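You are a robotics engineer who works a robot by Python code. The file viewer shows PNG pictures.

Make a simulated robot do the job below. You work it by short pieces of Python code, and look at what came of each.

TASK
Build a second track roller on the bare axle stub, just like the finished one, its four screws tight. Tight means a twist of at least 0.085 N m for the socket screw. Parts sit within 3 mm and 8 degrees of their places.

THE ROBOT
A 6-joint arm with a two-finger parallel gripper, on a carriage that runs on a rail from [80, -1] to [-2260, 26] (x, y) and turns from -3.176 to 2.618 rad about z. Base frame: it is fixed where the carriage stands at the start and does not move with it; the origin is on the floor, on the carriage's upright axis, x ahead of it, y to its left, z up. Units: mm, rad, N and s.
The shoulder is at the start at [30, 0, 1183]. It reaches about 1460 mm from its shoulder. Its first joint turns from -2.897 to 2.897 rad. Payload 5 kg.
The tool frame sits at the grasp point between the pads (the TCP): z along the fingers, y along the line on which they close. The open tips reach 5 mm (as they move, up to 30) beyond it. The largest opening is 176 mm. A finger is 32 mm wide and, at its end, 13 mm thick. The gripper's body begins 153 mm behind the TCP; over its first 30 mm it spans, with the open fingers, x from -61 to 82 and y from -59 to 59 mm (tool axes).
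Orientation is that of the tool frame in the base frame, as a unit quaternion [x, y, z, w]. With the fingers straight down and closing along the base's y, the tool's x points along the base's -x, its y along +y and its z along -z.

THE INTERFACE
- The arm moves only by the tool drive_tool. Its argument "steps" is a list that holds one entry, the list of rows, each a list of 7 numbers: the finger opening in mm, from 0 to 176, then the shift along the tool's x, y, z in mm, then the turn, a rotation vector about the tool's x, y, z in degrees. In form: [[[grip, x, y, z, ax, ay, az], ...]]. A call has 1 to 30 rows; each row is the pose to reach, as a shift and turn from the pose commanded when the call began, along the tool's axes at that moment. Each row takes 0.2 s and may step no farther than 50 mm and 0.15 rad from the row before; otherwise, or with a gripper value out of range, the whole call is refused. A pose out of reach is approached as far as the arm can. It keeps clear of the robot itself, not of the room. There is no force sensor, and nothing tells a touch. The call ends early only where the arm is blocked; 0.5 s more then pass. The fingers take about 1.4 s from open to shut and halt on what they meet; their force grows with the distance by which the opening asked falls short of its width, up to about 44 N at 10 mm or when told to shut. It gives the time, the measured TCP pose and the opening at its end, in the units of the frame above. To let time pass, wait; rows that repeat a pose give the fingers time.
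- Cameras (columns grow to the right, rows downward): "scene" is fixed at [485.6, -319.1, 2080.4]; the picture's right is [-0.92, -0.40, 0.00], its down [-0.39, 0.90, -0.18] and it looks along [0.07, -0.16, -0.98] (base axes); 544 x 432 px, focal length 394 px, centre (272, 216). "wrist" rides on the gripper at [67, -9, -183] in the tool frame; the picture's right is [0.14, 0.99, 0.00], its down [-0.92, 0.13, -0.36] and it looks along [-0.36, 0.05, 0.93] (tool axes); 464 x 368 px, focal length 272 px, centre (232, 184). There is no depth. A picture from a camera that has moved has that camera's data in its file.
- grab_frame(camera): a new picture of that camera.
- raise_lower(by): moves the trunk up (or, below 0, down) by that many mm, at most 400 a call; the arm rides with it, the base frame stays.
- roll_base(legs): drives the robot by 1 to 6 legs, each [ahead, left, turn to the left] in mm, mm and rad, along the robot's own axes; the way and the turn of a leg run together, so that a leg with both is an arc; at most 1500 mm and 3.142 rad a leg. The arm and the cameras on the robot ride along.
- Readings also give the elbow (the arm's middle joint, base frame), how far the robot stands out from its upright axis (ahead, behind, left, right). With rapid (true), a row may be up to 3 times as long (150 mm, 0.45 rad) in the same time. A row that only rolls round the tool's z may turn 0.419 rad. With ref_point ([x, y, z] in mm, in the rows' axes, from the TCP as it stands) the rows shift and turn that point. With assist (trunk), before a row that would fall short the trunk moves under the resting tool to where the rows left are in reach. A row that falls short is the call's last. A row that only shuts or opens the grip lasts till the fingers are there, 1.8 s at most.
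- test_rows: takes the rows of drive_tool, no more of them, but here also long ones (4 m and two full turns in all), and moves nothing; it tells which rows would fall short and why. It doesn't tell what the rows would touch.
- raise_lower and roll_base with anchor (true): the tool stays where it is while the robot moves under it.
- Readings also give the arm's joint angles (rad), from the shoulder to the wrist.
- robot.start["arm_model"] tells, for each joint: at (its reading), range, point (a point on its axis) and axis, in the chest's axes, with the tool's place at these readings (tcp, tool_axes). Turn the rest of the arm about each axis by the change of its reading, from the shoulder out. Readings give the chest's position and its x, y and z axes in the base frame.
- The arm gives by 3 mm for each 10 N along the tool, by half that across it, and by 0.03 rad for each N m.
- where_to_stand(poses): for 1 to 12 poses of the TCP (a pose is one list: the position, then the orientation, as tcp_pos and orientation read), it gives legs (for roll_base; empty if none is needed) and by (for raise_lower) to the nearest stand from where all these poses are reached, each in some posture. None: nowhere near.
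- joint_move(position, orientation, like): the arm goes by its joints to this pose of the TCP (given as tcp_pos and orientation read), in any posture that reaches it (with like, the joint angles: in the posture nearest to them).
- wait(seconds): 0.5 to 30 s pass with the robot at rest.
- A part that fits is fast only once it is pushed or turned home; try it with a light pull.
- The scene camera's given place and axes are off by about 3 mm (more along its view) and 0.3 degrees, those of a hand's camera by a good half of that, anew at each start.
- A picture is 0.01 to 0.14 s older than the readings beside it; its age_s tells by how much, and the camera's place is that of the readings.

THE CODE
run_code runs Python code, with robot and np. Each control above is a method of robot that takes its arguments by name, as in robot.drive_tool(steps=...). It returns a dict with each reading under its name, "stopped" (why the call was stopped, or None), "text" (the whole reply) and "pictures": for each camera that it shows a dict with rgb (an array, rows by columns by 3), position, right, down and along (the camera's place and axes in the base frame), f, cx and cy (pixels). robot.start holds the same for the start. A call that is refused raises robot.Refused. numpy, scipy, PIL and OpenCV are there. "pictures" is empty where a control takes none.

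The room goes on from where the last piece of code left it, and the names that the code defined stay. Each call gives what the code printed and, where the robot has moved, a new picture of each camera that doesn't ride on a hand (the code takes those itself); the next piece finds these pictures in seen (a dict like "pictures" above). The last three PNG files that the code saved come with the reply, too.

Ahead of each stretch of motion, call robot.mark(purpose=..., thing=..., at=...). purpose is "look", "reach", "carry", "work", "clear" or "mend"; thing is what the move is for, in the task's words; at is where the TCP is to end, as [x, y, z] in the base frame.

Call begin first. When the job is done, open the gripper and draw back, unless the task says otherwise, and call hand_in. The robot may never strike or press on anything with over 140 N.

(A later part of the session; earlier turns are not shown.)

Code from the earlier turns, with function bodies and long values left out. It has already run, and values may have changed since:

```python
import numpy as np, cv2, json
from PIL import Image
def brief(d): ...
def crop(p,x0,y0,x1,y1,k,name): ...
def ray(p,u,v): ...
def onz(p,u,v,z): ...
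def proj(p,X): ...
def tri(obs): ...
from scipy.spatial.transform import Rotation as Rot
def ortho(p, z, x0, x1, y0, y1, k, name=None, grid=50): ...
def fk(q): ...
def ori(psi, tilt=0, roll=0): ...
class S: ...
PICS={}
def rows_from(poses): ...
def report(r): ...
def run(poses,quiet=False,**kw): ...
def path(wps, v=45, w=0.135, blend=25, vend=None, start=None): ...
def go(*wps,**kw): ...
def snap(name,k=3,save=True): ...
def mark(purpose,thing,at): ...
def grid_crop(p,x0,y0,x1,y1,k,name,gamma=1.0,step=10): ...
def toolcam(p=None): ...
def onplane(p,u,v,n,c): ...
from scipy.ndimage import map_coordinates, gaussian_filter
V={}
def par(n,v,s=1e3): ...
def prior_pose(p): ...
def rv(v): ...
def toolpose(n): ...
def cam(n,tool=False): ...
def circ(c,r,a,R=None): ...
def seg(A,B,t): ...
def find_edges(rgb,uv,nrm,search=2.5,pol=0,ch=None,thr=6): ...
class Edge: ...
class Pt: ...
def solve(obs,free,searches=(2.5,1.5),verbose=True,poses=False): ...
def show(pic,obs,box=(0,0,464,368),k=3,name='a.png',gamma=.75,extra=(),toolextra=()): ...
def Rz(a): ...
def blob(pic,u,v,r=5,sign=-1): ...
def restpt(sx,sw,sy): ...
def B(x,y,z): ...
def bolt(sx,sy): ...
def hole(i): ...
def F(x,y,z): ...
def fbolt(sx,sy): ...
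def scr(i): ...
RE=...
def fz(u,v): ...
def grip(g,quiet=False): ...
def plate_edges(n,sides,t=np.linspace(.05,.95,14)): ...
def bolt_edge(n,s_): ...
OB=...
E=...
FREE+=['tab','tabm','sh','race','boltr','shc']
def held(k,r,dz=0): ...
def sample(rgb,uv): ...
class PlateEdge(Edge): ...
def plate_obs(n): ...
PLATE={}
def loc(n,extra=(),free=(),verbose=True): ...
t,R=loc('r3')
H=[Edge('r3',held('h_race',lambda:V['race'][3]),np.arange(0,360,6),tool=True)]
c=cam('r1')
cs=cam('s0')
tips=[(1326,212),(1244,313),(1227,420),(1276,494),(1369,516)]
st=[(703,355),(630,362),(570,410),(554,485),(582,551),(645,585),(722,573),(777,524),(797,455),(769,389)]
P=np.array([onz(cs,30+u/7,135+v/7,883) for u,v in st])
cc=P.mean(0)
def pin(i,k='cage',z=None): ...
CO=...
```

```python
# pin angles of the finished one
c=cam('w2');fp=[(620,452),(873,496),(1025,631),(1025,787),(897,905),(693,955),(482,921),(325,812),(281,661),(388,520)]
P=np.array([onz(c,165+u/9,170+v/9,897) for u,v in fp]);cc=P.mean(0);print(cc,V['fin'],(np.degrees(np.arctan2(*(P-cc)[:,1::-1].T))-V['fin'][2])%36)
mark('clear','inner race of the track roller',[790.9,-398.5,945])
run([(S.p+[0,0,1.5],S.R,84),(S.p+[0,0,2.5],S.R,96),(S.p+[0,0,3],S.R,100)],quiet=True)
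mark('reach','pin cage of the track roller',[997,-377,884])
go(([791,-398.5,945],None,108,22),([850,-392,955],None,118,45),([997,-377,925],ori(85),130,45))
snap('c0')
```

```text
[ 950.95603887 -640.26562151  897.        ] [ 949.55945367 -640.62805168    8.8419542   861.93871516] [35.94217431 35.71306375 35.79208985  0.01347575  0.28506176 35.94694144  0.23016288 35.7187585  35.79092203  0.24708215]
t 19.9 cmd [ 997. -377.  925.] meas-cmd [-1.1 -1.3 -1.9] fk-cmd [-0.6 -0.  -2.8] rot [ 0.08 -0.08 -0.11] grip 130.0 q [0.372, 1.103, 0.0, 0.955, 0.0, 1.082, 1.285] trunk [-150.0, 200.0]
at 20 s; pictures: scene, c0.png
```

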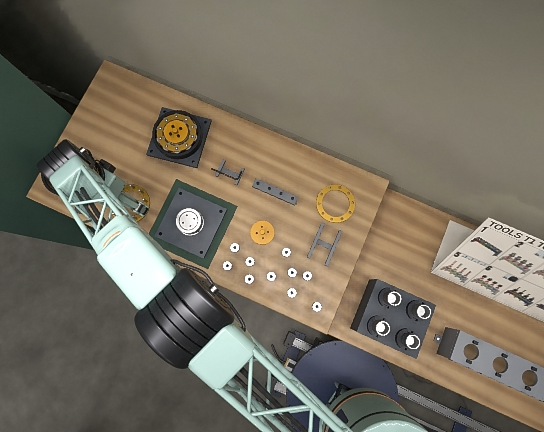

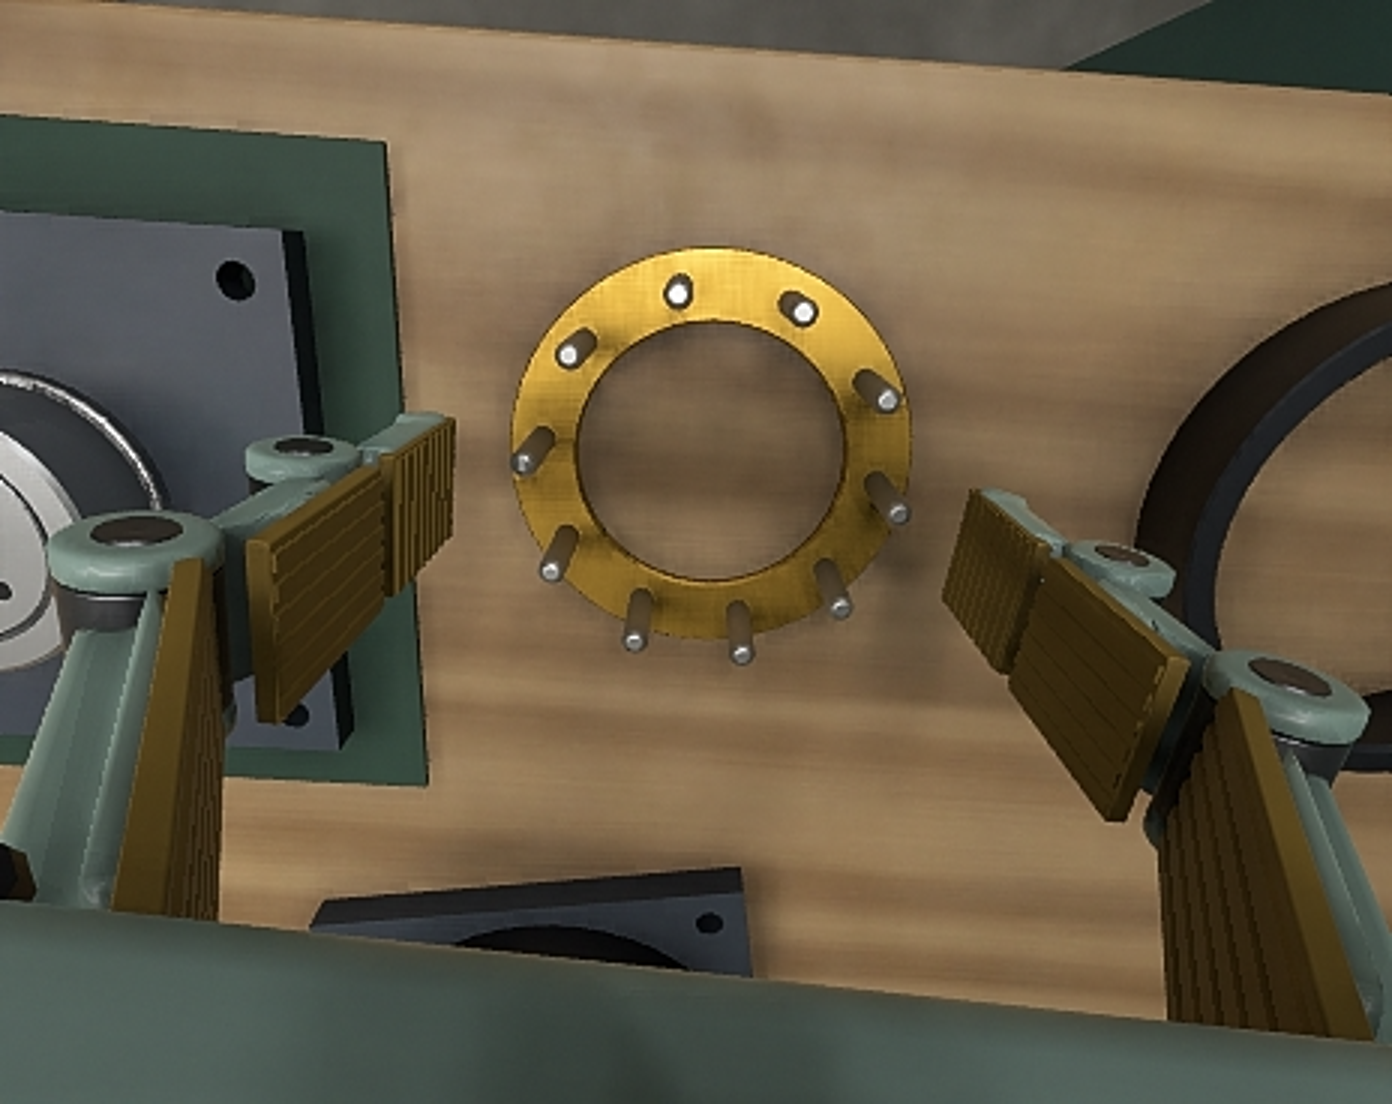

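```python
V['cage'][:2]=[997,-377.4];V['pin'][0]=885;V['caged'][0]=853
for u,v in [(678,294),(803,313),(887,399),(898,512),(841,607),(742,653),(634,640),(551,570),(524,462),(568,355)]:
    X=onz(cam('c0'),u/3,v/3,885);i=round((np.degrees(np.arctan2(X[1]+377,X[0]-997))+5)/36);CO.append(Pt('c0',pin(i),(u/3,v/3),sig=.5))
CO+=[Edge('c0',lambda a:circ([*V['cage'][:2],V['caged'][0]],V['caged'][1],a),np.arange(0,360,6),pol=1,ch=[1,.5,-1.5]),Edge('c0',lambda a:circ([*V['cage'][:2],V['caged'][0]],V['caged'][2],a),np.arange(0,360,6),ch=[1,.5,-1.5],pol=-1)]
PLATE['c0']=plate_obs('c0')
OB+=[Pt('c0',fbolt(1,1),blob('c0',709/3,923/3,6),sig=.3)]
def allplate(): return [o for n in PLATE for o in PLATE[n]]
for n in ('w1','w2','r1'): PLATE[n]=plate_obs(n)
E=[e for e in E if not (e.pic=='r1' and isinstance(e,Edge) and len(e.t) in (10,18))]
OB+=[Pt('r3',lambda:np.array([hole(i)() for i in range(4)]),[blob('r3',110+u/5,20+v/5,5) for u,v in [(726,703),(558,679),(535,837),(696,858)]],sig=.3)]
FREE+=['cage','pin','caged']
import time;t0=time.time()
solve(OB+E+RE+CO+allplate(),FREE,searches=(3,1.5),poses=True,verbose=2);print(time.time()-t0)
show('c0',CO+PLATE['c0'],(0,50,340,270),4,'a.png')
```

```text
he [-0.86 -2.84  1.48  0.12  0.04 -0.06] +- [0.3  0.31 0.93 0.06 0.05 0.06]
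sc [-1.69 -0.26  2.83  0.21  0.3  -0.09] +- [2.6  2.62 2.71 0.12 0.13 0.1 ]
rest [ 748.29 -598.61  858.84   -0.54] +- [0.32 0.29 1.11 0.15]
restd [34.15  4.74 29.82] +- [0.14 0.11 0.13]
base [ 790.27 -399.18   -0.58] +- [0.29 0.29 0.07]
plate [864.96  84.97  70.63] +- [0.99 0.09 0.08]
stub [899.5   27.63  17.92  45.  ] +- [   0.99    0.1     0.1  1000.  ]
fin [ 949.58 -640.24    8.94  861.98] +- [0.4  0.37 0.13 1.03]
scr [ 647.65 -597.39  873.25   -0.42   39.79] +- [0.38 0.4  1.4  0.25 0.17]
padw [15.78] +- [0.21]
tip_w0 [4.41] +- [0.86]
tip_w1 [13.99] +- [1.32]
tip_w2 [19.42] +- [1.38]
tip_w3 [24.78] +- [1.5]
tab [848.73] +- [1.11]
tabm [851.81] +- [1.18]
sh [869.27  40.93] +- [1.01 0.16]
race [ 699.81 -700.58  879.12   38.01   28.5 ] +- [   0.34    0.38    1.25    0.14 1000.  ]
boltr [5.27] +- [0.03]
shc [0.05] +- [0.18]
cage [ 998.16 -376.91   -4.95] +- [0.39 0.37 0.15]
pin [884.67  53.33] +- [1.03 0.14]
caged [852.69  63.44  43.08] +- [1.02 0.11 0.09]
d_c0 [ 0.57 -0.33 -0.92  0.07 -0.08 -0.03] +- [0.35 0.34 0.31 0.08 0.08 0.06]
d_r0 [ 0.33 -0.13  0.01  0.01  0.   -0.07] +- [0.33 0.31 0.4  0.09 0.09 0.08]
d_r1 [-0.13 -0.07 -0.17 -0.05  0.1  -0.  ] +- [0.25 0.25 0.25 0.08 0.08 0.05]
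d_r2 [-0.64 -0.37  0.64 -0.14  0.01  0.04] +- [0.27 0.26 0.25 0.08 0.09 0.05]
d_r3 [ 0.09  0.19  1.06 -0.04 -0.09  0.01] +- [0.24 0.24 0.24 0.07 0.08 0.05]
d_w1 [-0.34  0.28 -0.5   0.02  0.12  0.  ] +- [0.34 0.34 0.36 0.07 0.07 0.05]
d_w2 [-0.36  0.04  0.24 -0.04  0.06  0.  ] +- [0.35 0.31 0.28 0.08 0.07 0.05]
d_w3 [ 0.53  0.41 -0.37 -0.01 -0.01  0.09] +- [0.31 0.29 0.35 0.09 0.09 0.07]
n 1180 med|px| 0.138 rms 0.27
16.96691870689392
at 20 s; pictures: a.png
```

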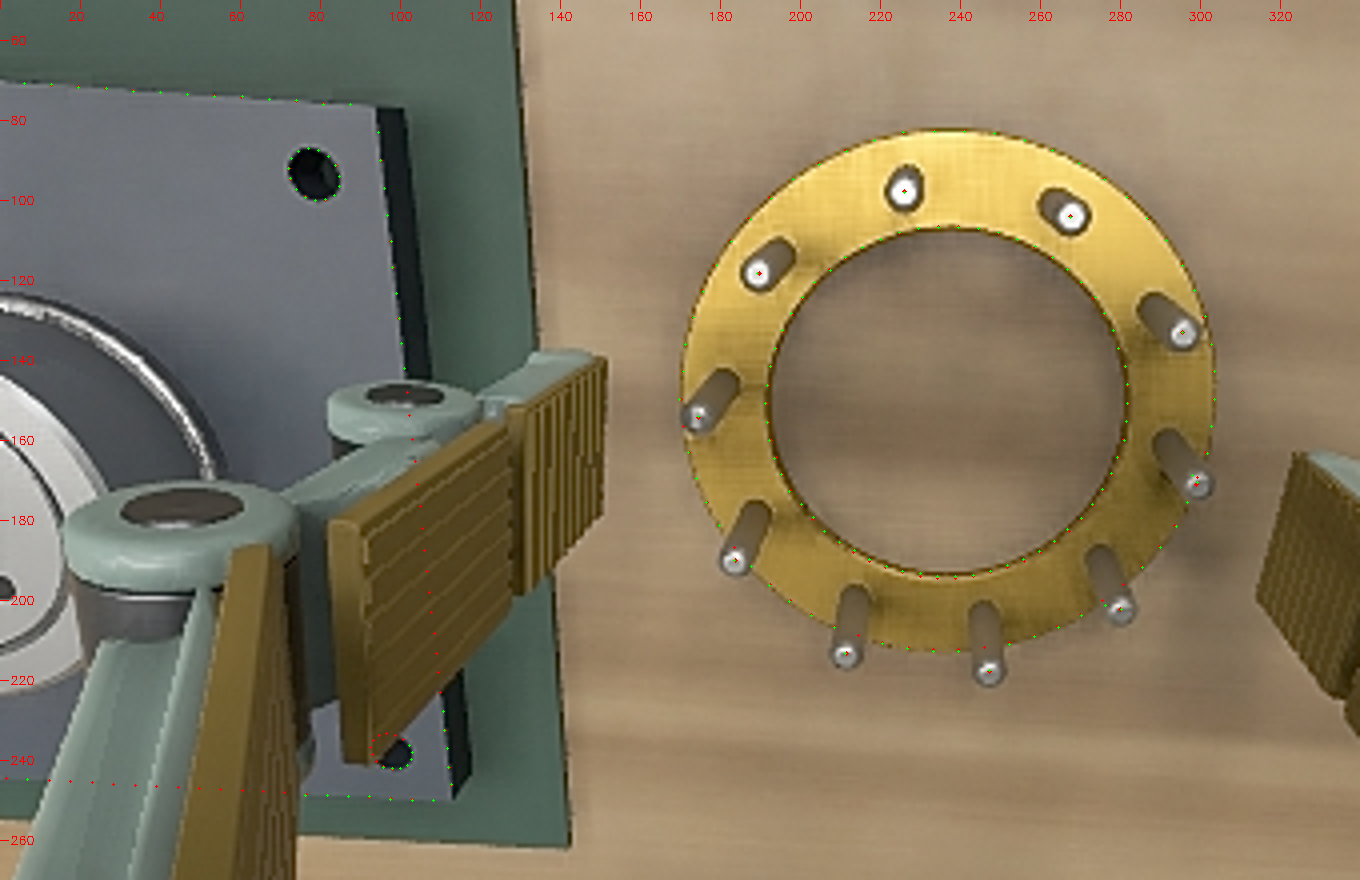

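```python
go(([998.4,-376.5,903],ori(85.05),128,16),([998.4,-376.5,885.5],None,126,9))
grip(106)
snap('c1',save=False)
mark('carry','pin cage of the track roller',[790.3,-399.2,901])
go(([998.4,-376.5,905],None,None,14),([975,-379,945],None,None,35),([830,-395,952],ori(88.5),None,45),([790.6,-399,944],ori(89.42),None,22))
snap('c2')
```

```text
t 21.3 cmd [ 998.4 -376.5  885.5] meas-cmd [ 0.7 -0.1  1.1] fk-cmd [ 0.8 -1.6  0.3] rot [ 0.    0.   -0.16] grip 126.9 q [0.372, 1.141, 0.0, 0.948, 0.0, 1.052, 1.286] trunk [-150.0, 200.0] 
t 22.0 cmd [ 998.4 -376.5  885.5] meas-cmd [ 0.3 -0.4  1.3] fk-cmd [ 0.5 -1.5  1.1] rot [0.01 0.16 0.01] grip 114.7 q [0.372, 1.141, 0.0, 0.946, 0.0, 1.056, 1.286] trunk [-150.0, 200.0] 
t 24.3 cmd [ 790.6 -399.   944. ] meas-cmd [ 0.8 -0.4  0.3] fk-cmd [-0.2  1.   1.1] rot [ 0.08 -0.24 -0.07] grip 114.7 q [0.483, 0.82, 0.0, 1.576, 0.003, 0.744, 1.096] trunk [-150.0, 200.0]
at 24 s; pictures: scene, c2.png
```

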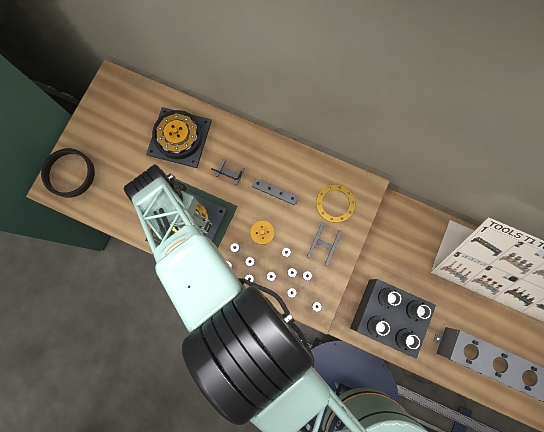

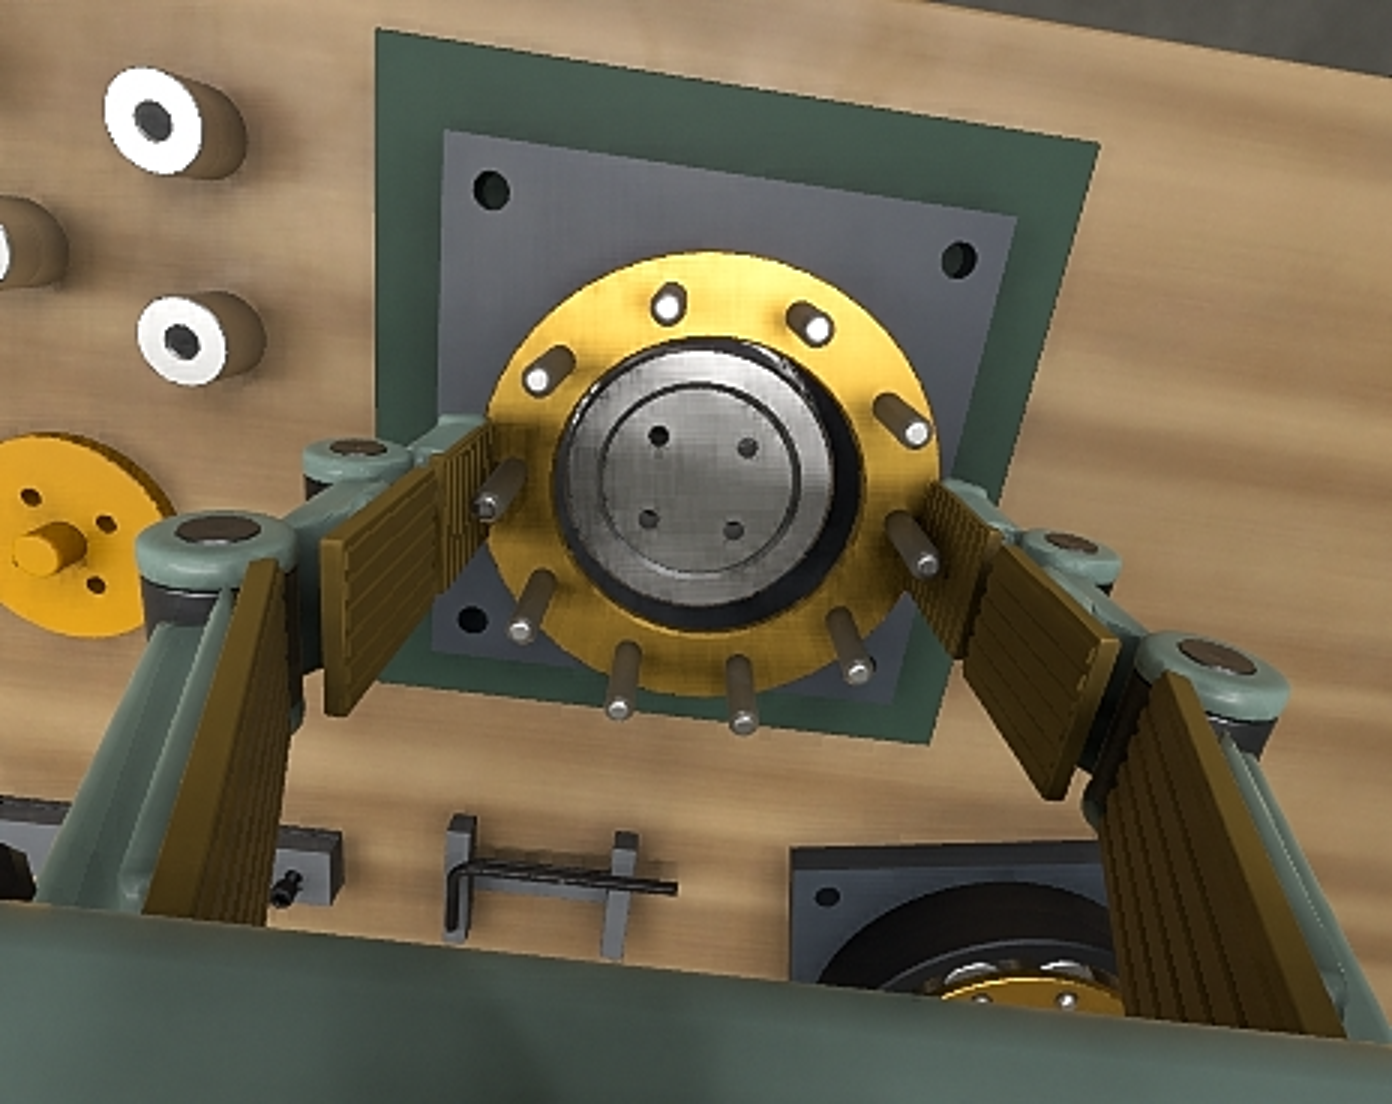

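```python
t,R=loc('c2')
par('h_cage',[0,0,33.5,0,0],[10,10,10,2,2]);par('h_cy',[0])
H=[Edge('c2',held('h_cage',lambda:V['caged'][1]),np.arange(0,360,4),tool=True,pol=-1,ch=[1,.5,-1.5],thr=12),Edge('c2',held('h_cage',lambda:V['caged'][2]),np.arange(0,360,6),tool=True,pol=1,ch=[1,.5,-1.5],thr=12)]
for u,v in [(667,308),(818,328),(916,433),(925,565),(858,671),(744,721),(618,708),(519,630),(484,508),(538,381)]:
    X=onz(cam('c2',True),u/3,v/3,1.5);i=round((np.degrees(np.arctan2(X[1],X[0]))-90)/36)
    H.append(Pt('c2',(lambda i=i:held('h_cage',V['pin'][1],-32)(90+36*i+V['h_cy'][0])),(u/3,v/3),tool=True,sig=.5))
solve(H,['h_cage','h_cy'],searches=(3,1.5))
print('cage centre',t+R@V['h_cage'][:3],'stub',V['base'])
show('c2',H+PLATE['c2'],(120,30,360,260),5,'a.png')
```

```text
n 126 med|px| 0.093 rms 0.143
c2 true-cmd [2.27 0.18 0.15] rot [ 0.03 -0.36 -0.13] edge pts [14, 15, 20, 1, 30, 15, 16, 15]
h_cage [ 0.39  0.05 32.09 -0.19 -0.1 ] +- [0.05 0.05 0.17 0.17 0.17]
h_cy [-0.09] +- [0.14]
n 149 med|px| 0.28 rms 0.66
cage centre [ 793.11902876 -398.41017087  912.06091002] stub [ 790.26663745 -399.17645696   -0.58061492]
at 24 s; pictures: a.png
```

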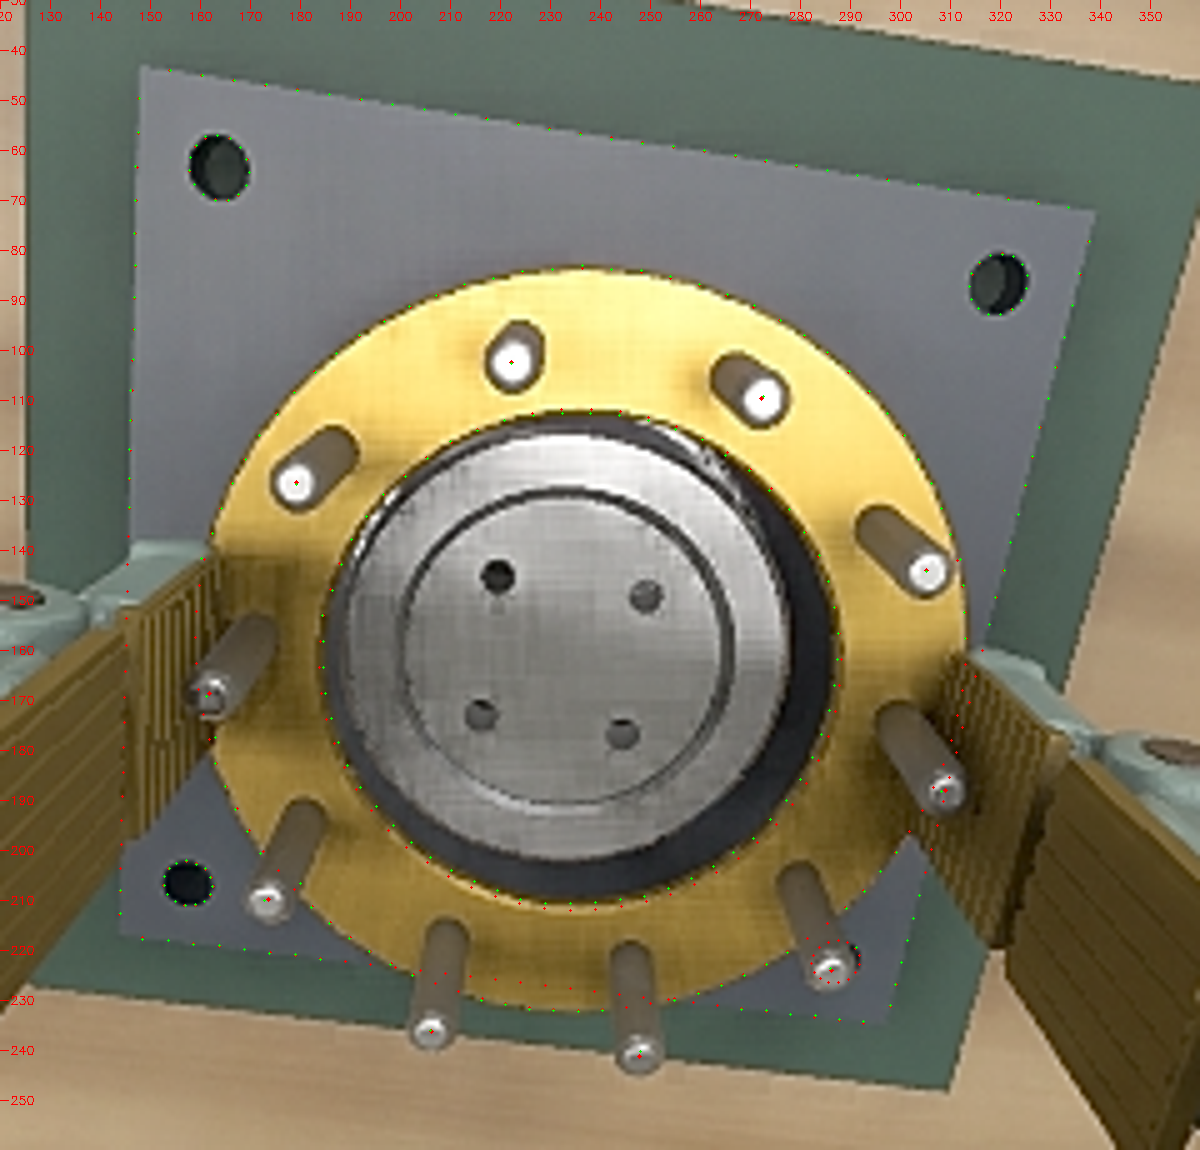

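```python
go(([788.6,-399.6,938],None,None,6),([788.6,-399.6,911],None,None,12))
snap('c3',save=False)
t,R=loc('c3')
print('cage centre',t+R@V['h_cage'][:3],'stub',V['base'])
show('c3',PLATE['c3'],(120,30,360,260),5,'a.png')
```

```text
t 25.8 cmd [ 788.6 -399.6  911. ] meas-cmd [1.  0.9 0.7] fk-cmd [ 0.5  2.  -0.7] rot [ 0.16 -0.   -0.23] grip 114.7 q [0.483, 0.857, 0.0, 1.585, 0.002, 0.702, 1.1] trunk [-150.0, 200.0] 
n 153 med|px| 0.101 rms 0.172
c3 true-cmd [ 0.13  0.41 -0.47] rot [ 0.06 -0.02 -0.16] edge pts [24, 15, 21, 15, 30, 15, 18, 15]
cage centre [ 788.79063773 -398.76777641  878.44206676] stub [ 790.26663745 -399.17645696   -0.58061492]
at 26 s; pictures: scene, a.png
```

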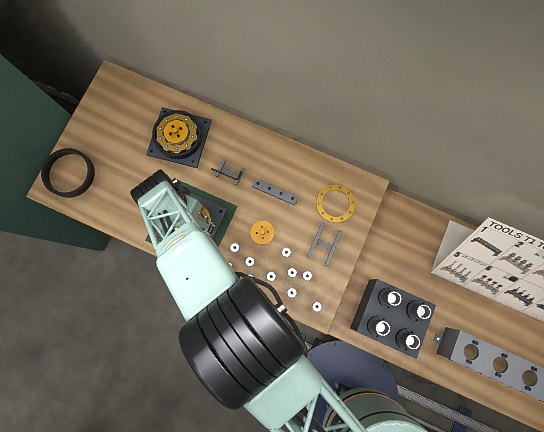

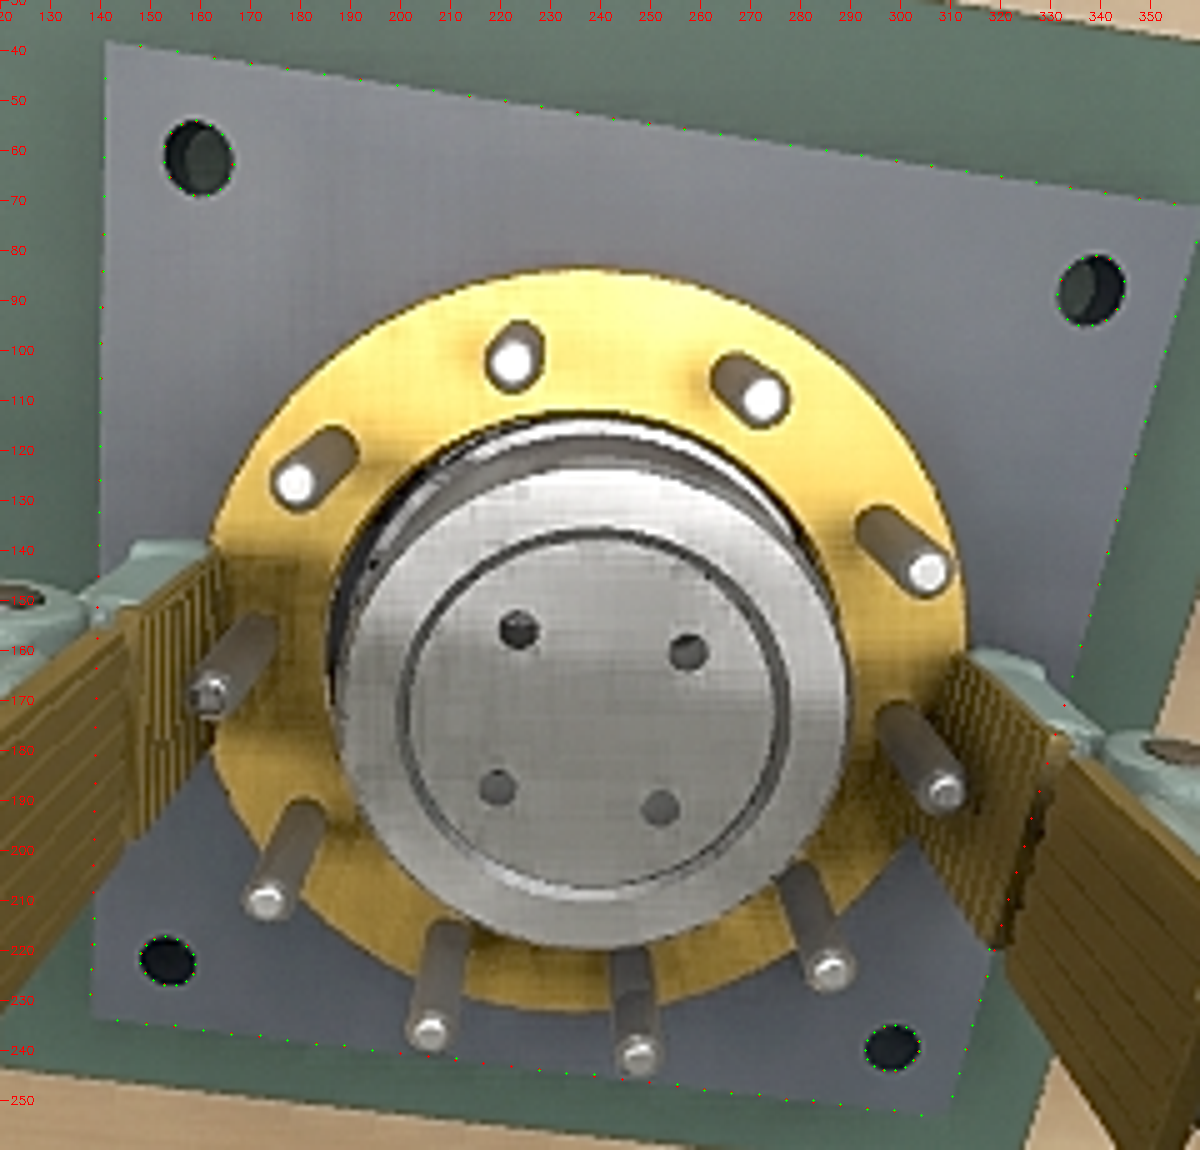

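```python
go(([790.3,-399.9,908],ori(89.55),None,2.5),([790.3,-399.9,900],None,None,3))
snap('c4',save=False)
t,R=loc('c4')
print('cage centre',t+R@V['h_cage'][:3],'stub',V['base'])
show('c4',PLATE['c4'],(120,30,360,260),5,'a.png')
```

```text
t 27.3 cmd [ 790.3 -399.9  900. ] meas-cmd [-0.4  1.1  1.6] fk-cmd [-0.  -0.3  2.4] rot [-0.16  0.    0.21] grip 114.7 q [0.485, 0.867, 0.0, 1.583, 0.002, 0.691, 1.089] trunk [-150.0, 200.0] 
n 157 med|px| 0.105 rms 0.149
c4 true-cmd [-0.39  0.31  1.69] rot [-0.   -0.11  0.21] edge pts [30, 15, 19, 15, 30, 15, 18, 15]
cage centre [ 790.0124353  -399.19652459  869.59939163] stub [ 790.26663745 -399.17645696   -0.58061492]
at 27 s; pictures: scene, a.png
```

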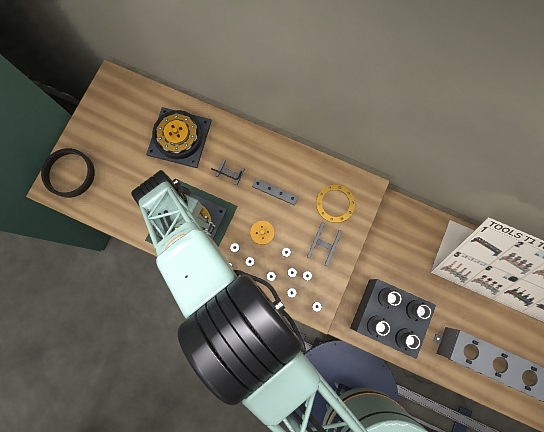

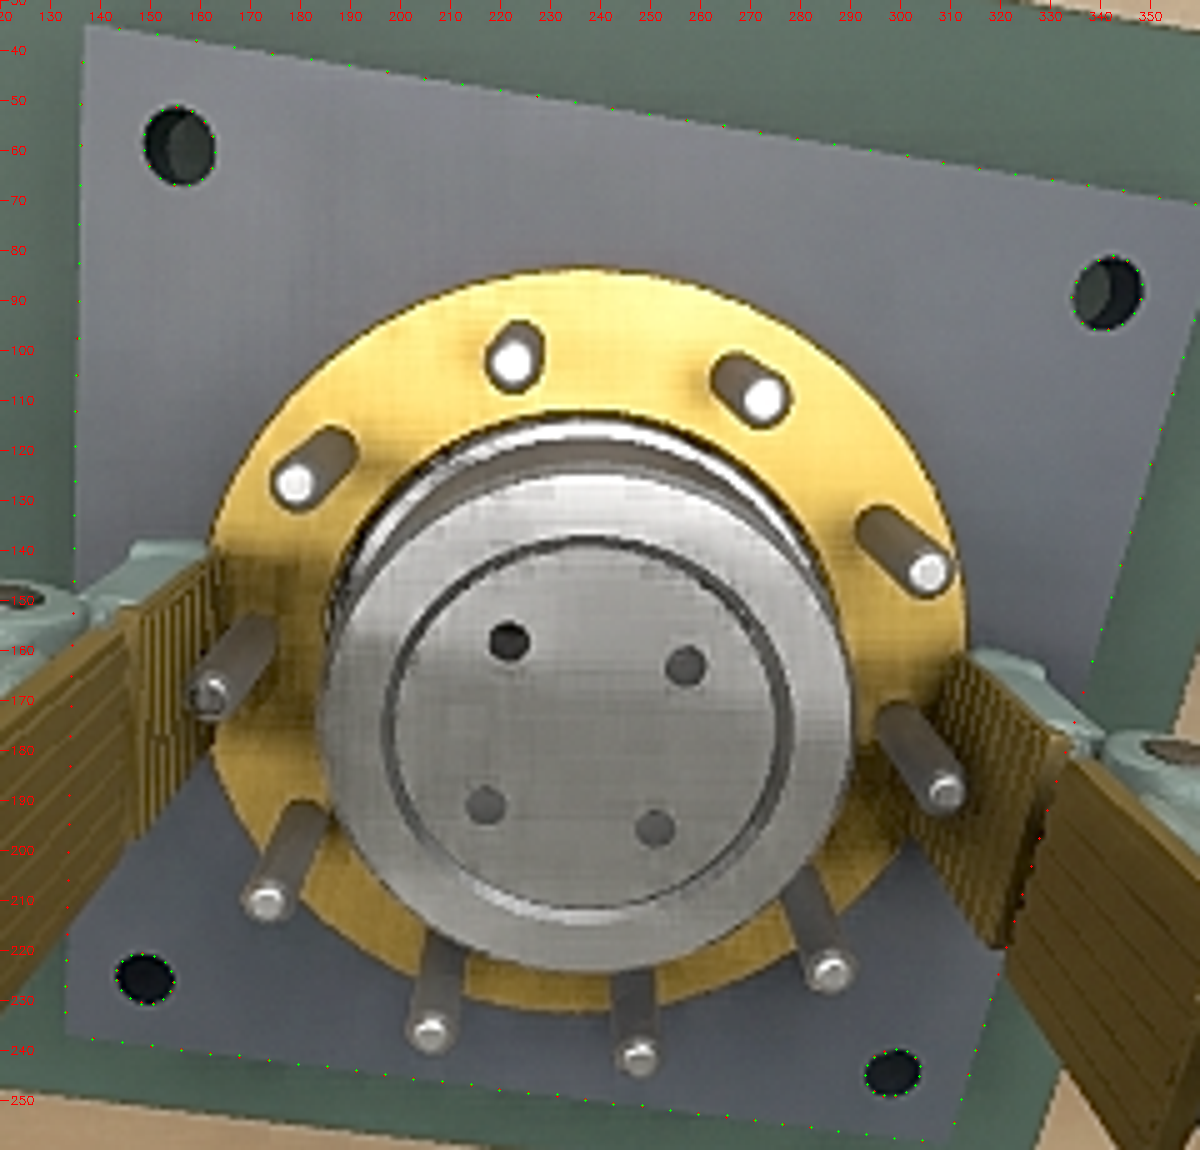

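```python
ROL=[(208,822),(156,949),(314,920),(310,1044),(464,1024),(569,856),(610,998),(717,1020),(608,1139),(783,1236)]
par('rol',[877,14,4.7])
RO=[]
for i,(u,v) in enumerate(ROL):
    uv=(205+u/7,130+v/7);par('ro%d'%i,onz(cam('s0'),*uv,877)[:2])
    RO.append(Edge('s0',(lambda a,i=i:circ([*V['ro%d'%i],V['rol'][0]],V['rol'][1]+V['bloom'][0],a)),np.arange(0,360,30),pol=1,ch=[0,0,1],sig=.5))
par('bloom',[.5])
def rol_obs(n,i): return [Edge(n,(lambda a:circ([*V['ro%d'%i],V['rol'][0]],V['rol'][1],a)),np.arange(0,360,15),pol=1,ch=[0,0,1],thr=25),Edge(n,(lambda a:circ([*V['ro%d'%i],V['rol'][0]],V['rol'][2],a)),np.arange(0,360,30),pol=-1,ch=[0,0,1],thr=25)]
for n,I in {'w1':[0,2,5],'r1':[0],'c2':[0,1],'c3':[0,1],'r2':[0,1],'w0':[5,6,7,8,4]}.items():
    for i in I: RO+=rol_obs(n,i)
RF=['rol','bloom']+['ro%d'%i for i in range(10)]
solve(RO,RF+['d_w0'],searches=(4,2,1.5))
a=show('c2',RO,(0,10,110,140),7,None);b=show('w0',RO,(290,220,400,350),7,None)
Image.fromarray(np.hstack([a,b])).save('a.png')
```

```text
rol [873.05  12.99   5.11] +- [0.1  0.02 0.03]
bloom [0.53] +- [0.15]
ro0 [ 630.84 -382.01] +- [0.06 0.04]
ro1 [ 628.71 -322.22] +- [0.08 0.04]
ro2 [ 570.42 -361.1 ] +- [0.11 0.13]
ro3 [ 551.15 -311.47] +- [0.65 0.64]
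ro4 [ 492.82 -345.69] +- [0.34 0.31]
ro5 [ 479.34 -431.7 ] +- [0.09 0.1 ]
ro6 [ 438.82 -381.59] +- [0.3  0.29]
ro7 [ 392.6  -391.06] +- [0.29 0.29]
ro8 [ 416.17 -325.5 ] +- [0.33 0.32]
ro9 [ 331.26 -317.01] +- [0.63 0.62]
n 657 med|px| 0.135 rms 0.234
at 27 s; pictures: a.png
```

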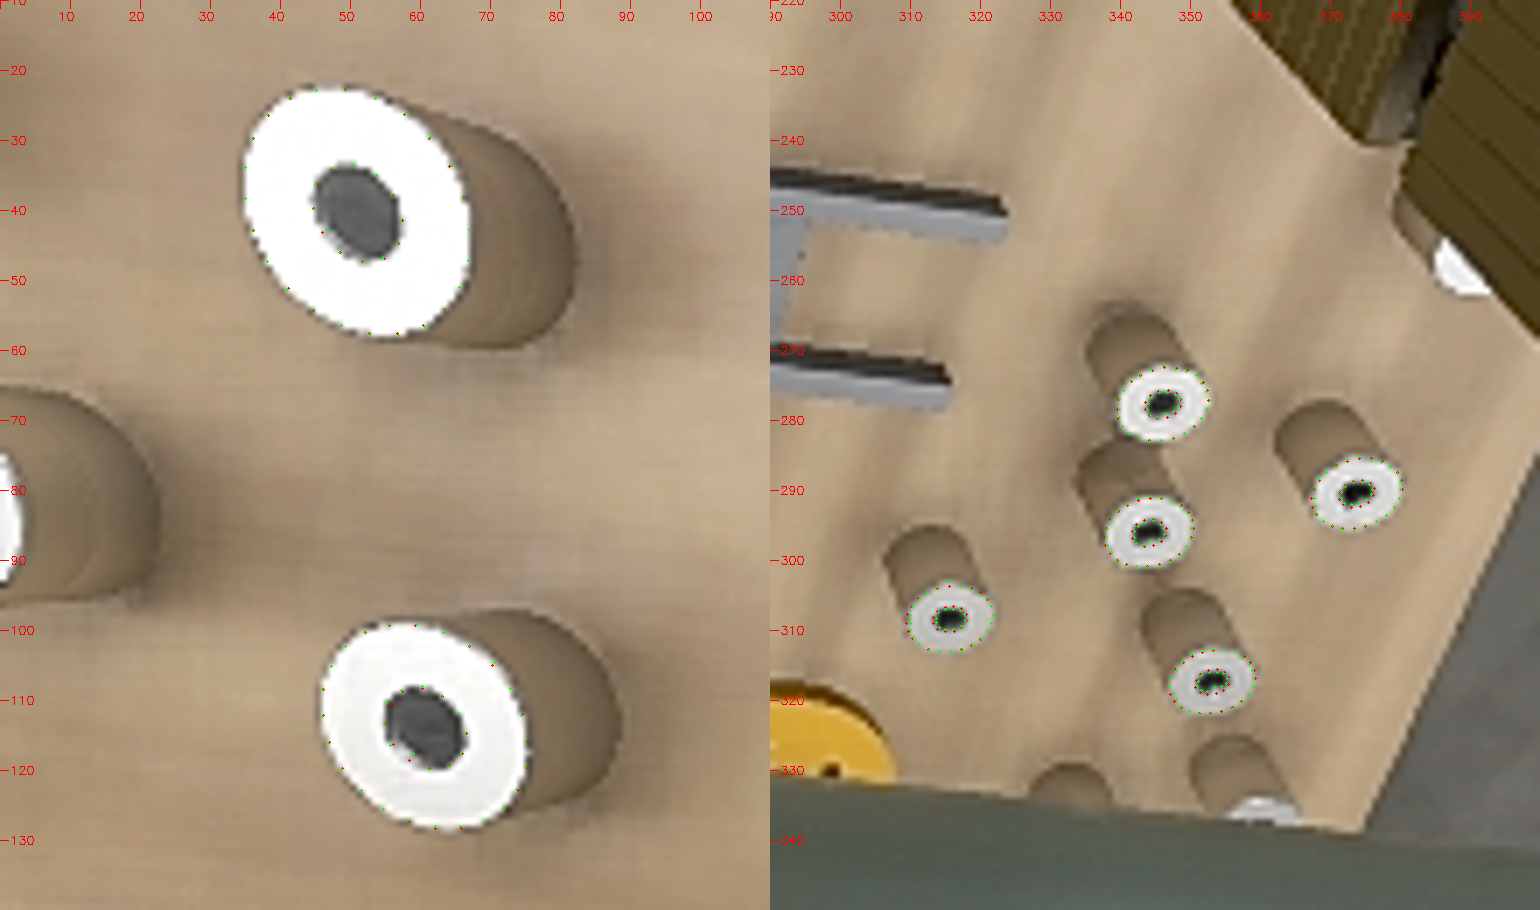

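```python
mark('clear','pin cage of the track roller',[790.3,-399.9,940])
run([(S.p+[0,0,1],S.R,120),(S.p+[0,0,2],S.R,128),(S.p+[0,0,3],S.R,128)],quiet=True)
snap('c5',save=False)
x,y=V['ro0']
mark('reach','first roller',[x,y,896])
go(([790.3,-399.9,942],None,128,24),([700,-390,950],ori(128),70,45),([x+3,y,930],ori(150),42,30),([x,y,915],None,42,10))
snap('k0')
grid_crop(PICS['k0'],170,110,310,250,9,'a.png',.7)
```

```text
t 32.1 cmd [ 630.8 -382.   915. ] meas-cmd [-0.1  0.5 -1.2] fk-cmd [ 1.   0.6 -0.3] rot [ 0.16 -0.28 -0.02] grip 42.7 q [0.567, 0.71, 0.0, 1.96, 0.01, 0.468, -0.056] trunk [-150.0, 200.0]
at 32 s; pictures: scene, k0.png, a.png
```

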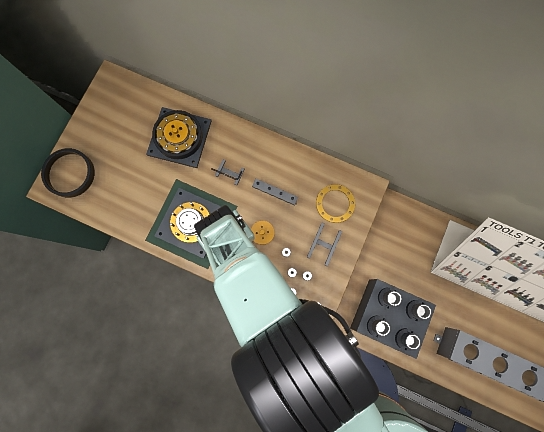

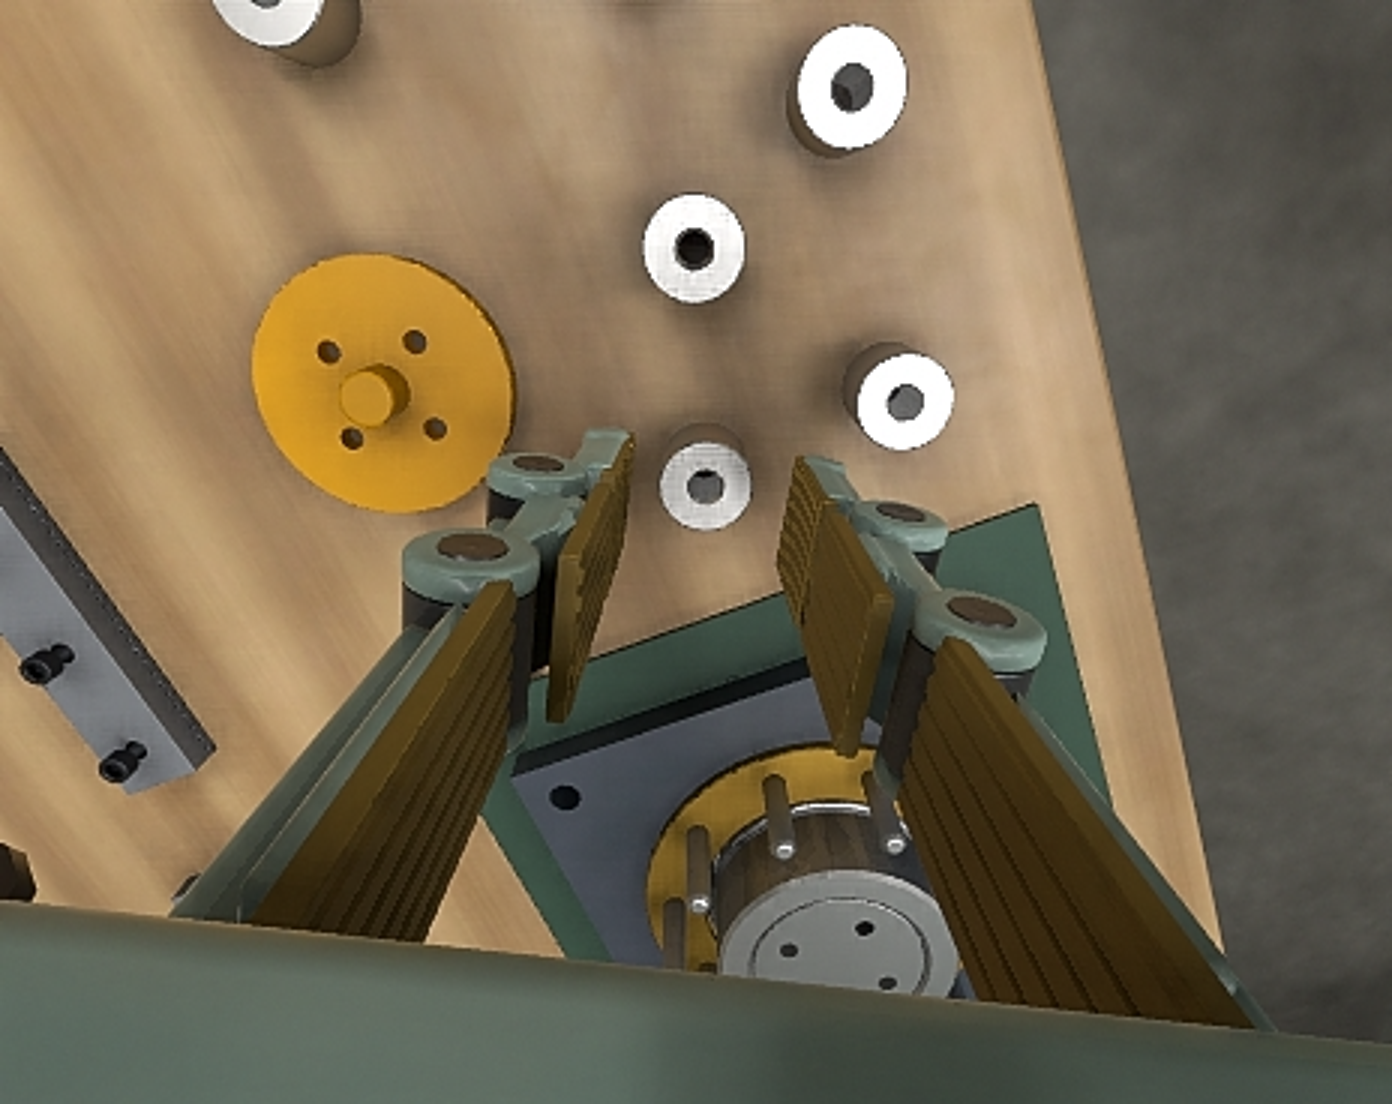

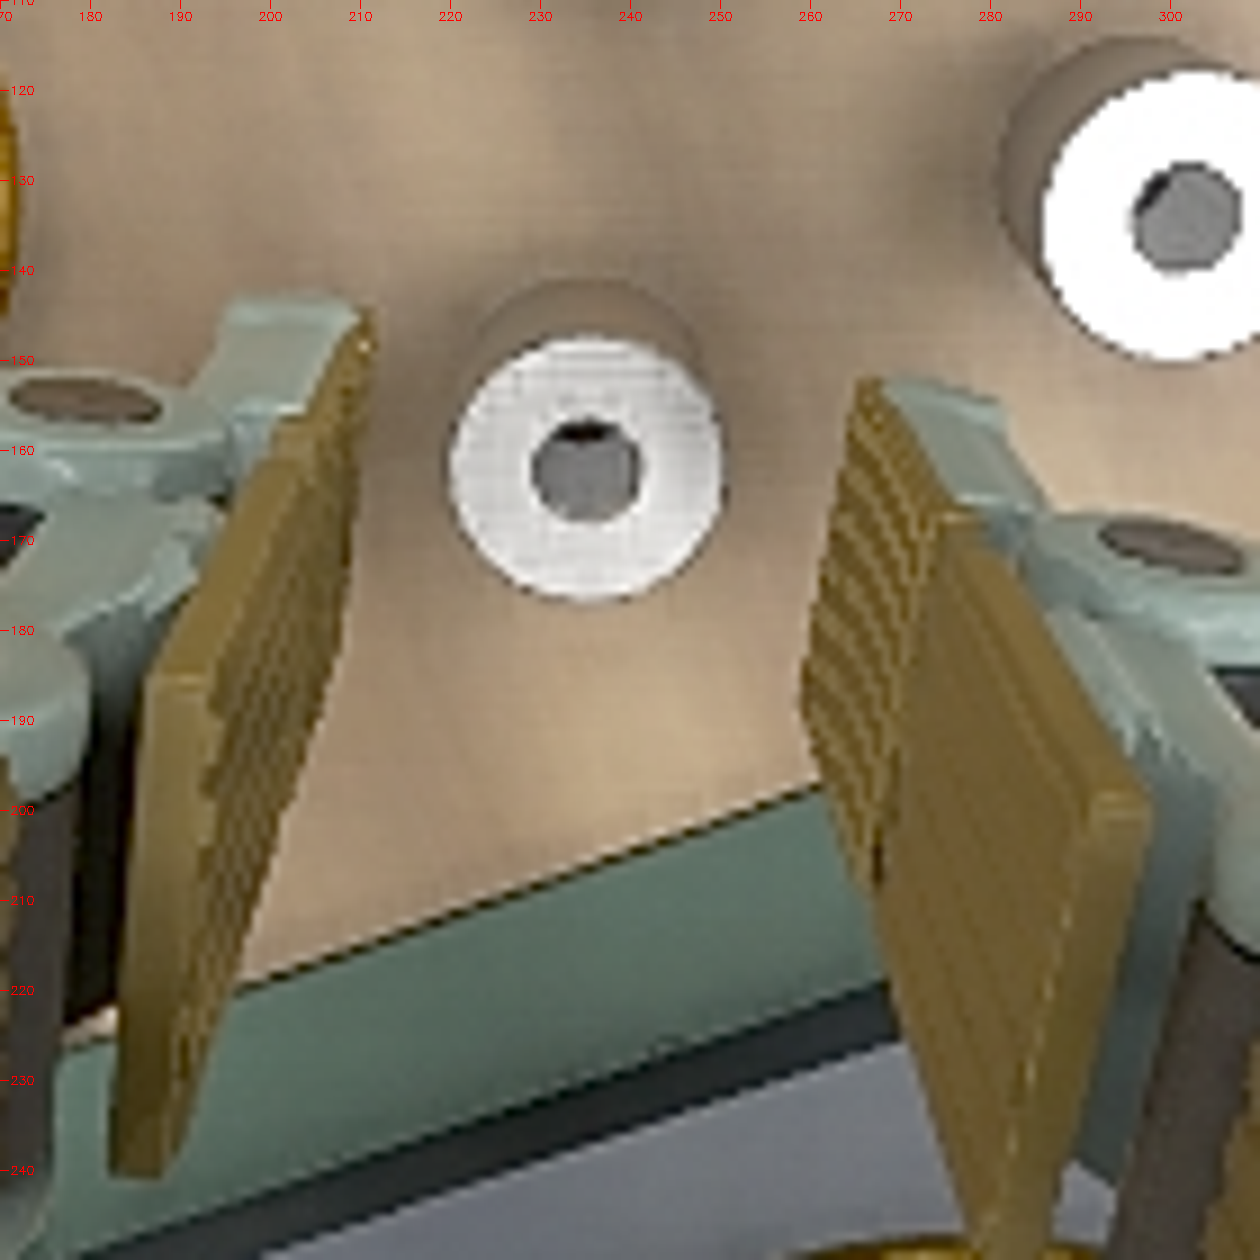

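```python
tc=cam('k0',True)
for g,a,b in [(176,(345/3,418/3),(1078/3,520/3)),(150.3,(414/3,418/3),(1013/3,498/3)),(130.4,(459/3,418/3),(968/3,488/3)),(104,(515.4/3,420/3),(912.6/3,475/3)),(78.3,(140+296/6,849/6),(140+884/6,930/6)),(42.7,(211.5,144.3),(264.8,152.2))]:
    A=onplane(tc,*a,[1,0,0],16.2);Bq=onplane(tc,*b,[1,0,0],16.2);print(g,A.round(1),Bq.round(1))
for i in (0,1,2,3,4,5): RO+=rol_obs('k0',i)
PLATE['k0']=plate_obs('k0')
solve(RO+PLATE['k0'],RF+['d_w0','d_k0'],searches=(3,1.5),verbose=2)
t,R=loc('c5')
par('cg',[790.1,-399.2,-0.5]);par('cgz',[869.3,901.2])
def cage_obs(n,pins=range(10)):
    out=[Edge(n,lambda a:circ([*V['cg'][:2],V['cgz'][0]],V['caged'][1],a),np.arange(0,360,5),pol=1,ch=[1,.5,-1.5],thr=15)]
    for i in pins: out.append(Edge(n,(lambda a,i=i:circ(circ([*V['cg'][:2],V['cgz'][1]],V['pin'][1],V['cg'][2]+36*i),V['pintip'][0],a)),np.arange(0,360,45),pol=1,thr=12,sig=.6))
    return out
par('pintip',[2.5])
CG=cage_obs('c5')
solve(CG,['cg','cgz','pintip'],searches=(2,1.5))
show('c5',CG,(140,70,330,260),7,'a.png')
```

```text
176 [ 16.2 -87.2   3.1] [16.2 86.8  1.5]
150.3 [ 16.2 -74.2  11.8] [16.2 75.4 14. ]
130.4 [ 16.2 -65.   17.9] [16.2 65.  17.9]
104 [ 16.2 -52.3  23.9] [16.2 51.9 23.6]
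78.3 [ 16.2 -39.2  26.9] [16.2 39.  27. ]
42.7 [ 16.2 -21.8  27.7] [16.2 20.6 25.9]
rol [873.12  12.98   5.14] +- [0.07 0.02 0.03]
bloom [0.53] +- [0.15]
ro0 [ 630.85 -382.  ] +- [0.05 0.04]
ro1 [ 628.77 -322.2 ] +- [0.06 0.04]
ro2 [ 570.48 -361.19] +- [0.07 0.08]
ro3 [ 550.88 -312.24] +- [0.11 0.1 ]
ro4 [ 492.84 -345.72] +- [0.34 0.31]
ro5 [ 479.36 -431.77] +- [0.08 0.09]
ro6 [ 438.83 -381.62] +- [0.3  0.29]
ro7 [ 392.62 -391.09] +- [0.29 0.29]
ro8 [ 416.2  -325.53] +- [0.33 0.32]
ro9 [ 331.27 -317.01] +- [0.63 0.62]
d_w0 [ 0.18 -0.42  0.19 -0.01 -0.06 -0.15] +- [0.45 0.44 0.46 0.07 0.06 0.06]
d_k0 [ 0.04 -0.15 -0.27  0.01 -0.02  0.05] +- [0.09 0.09 0.15 0.08 0.07 0.03]
n 861 med|px| 0.125 rms 0.224
n 160 med|px| 0.114 rms 0.157
c5 true-cmd [-0.04  0.13 -1.16] rot [-0.   -0.06  0.07] edge pts [30, 15, 21, 15, 30, 15, 19, 15]
cg [ 790.23 -399.29   -0.36] +- [0.05 0.06 0.08]
cgz [870.41 902.77] +- [0.15 0.21]
pintip [2.43] +- [0.05]
n 141 med|px| 0.12 rms 0.247
at 32 s; pictures: a.png
```

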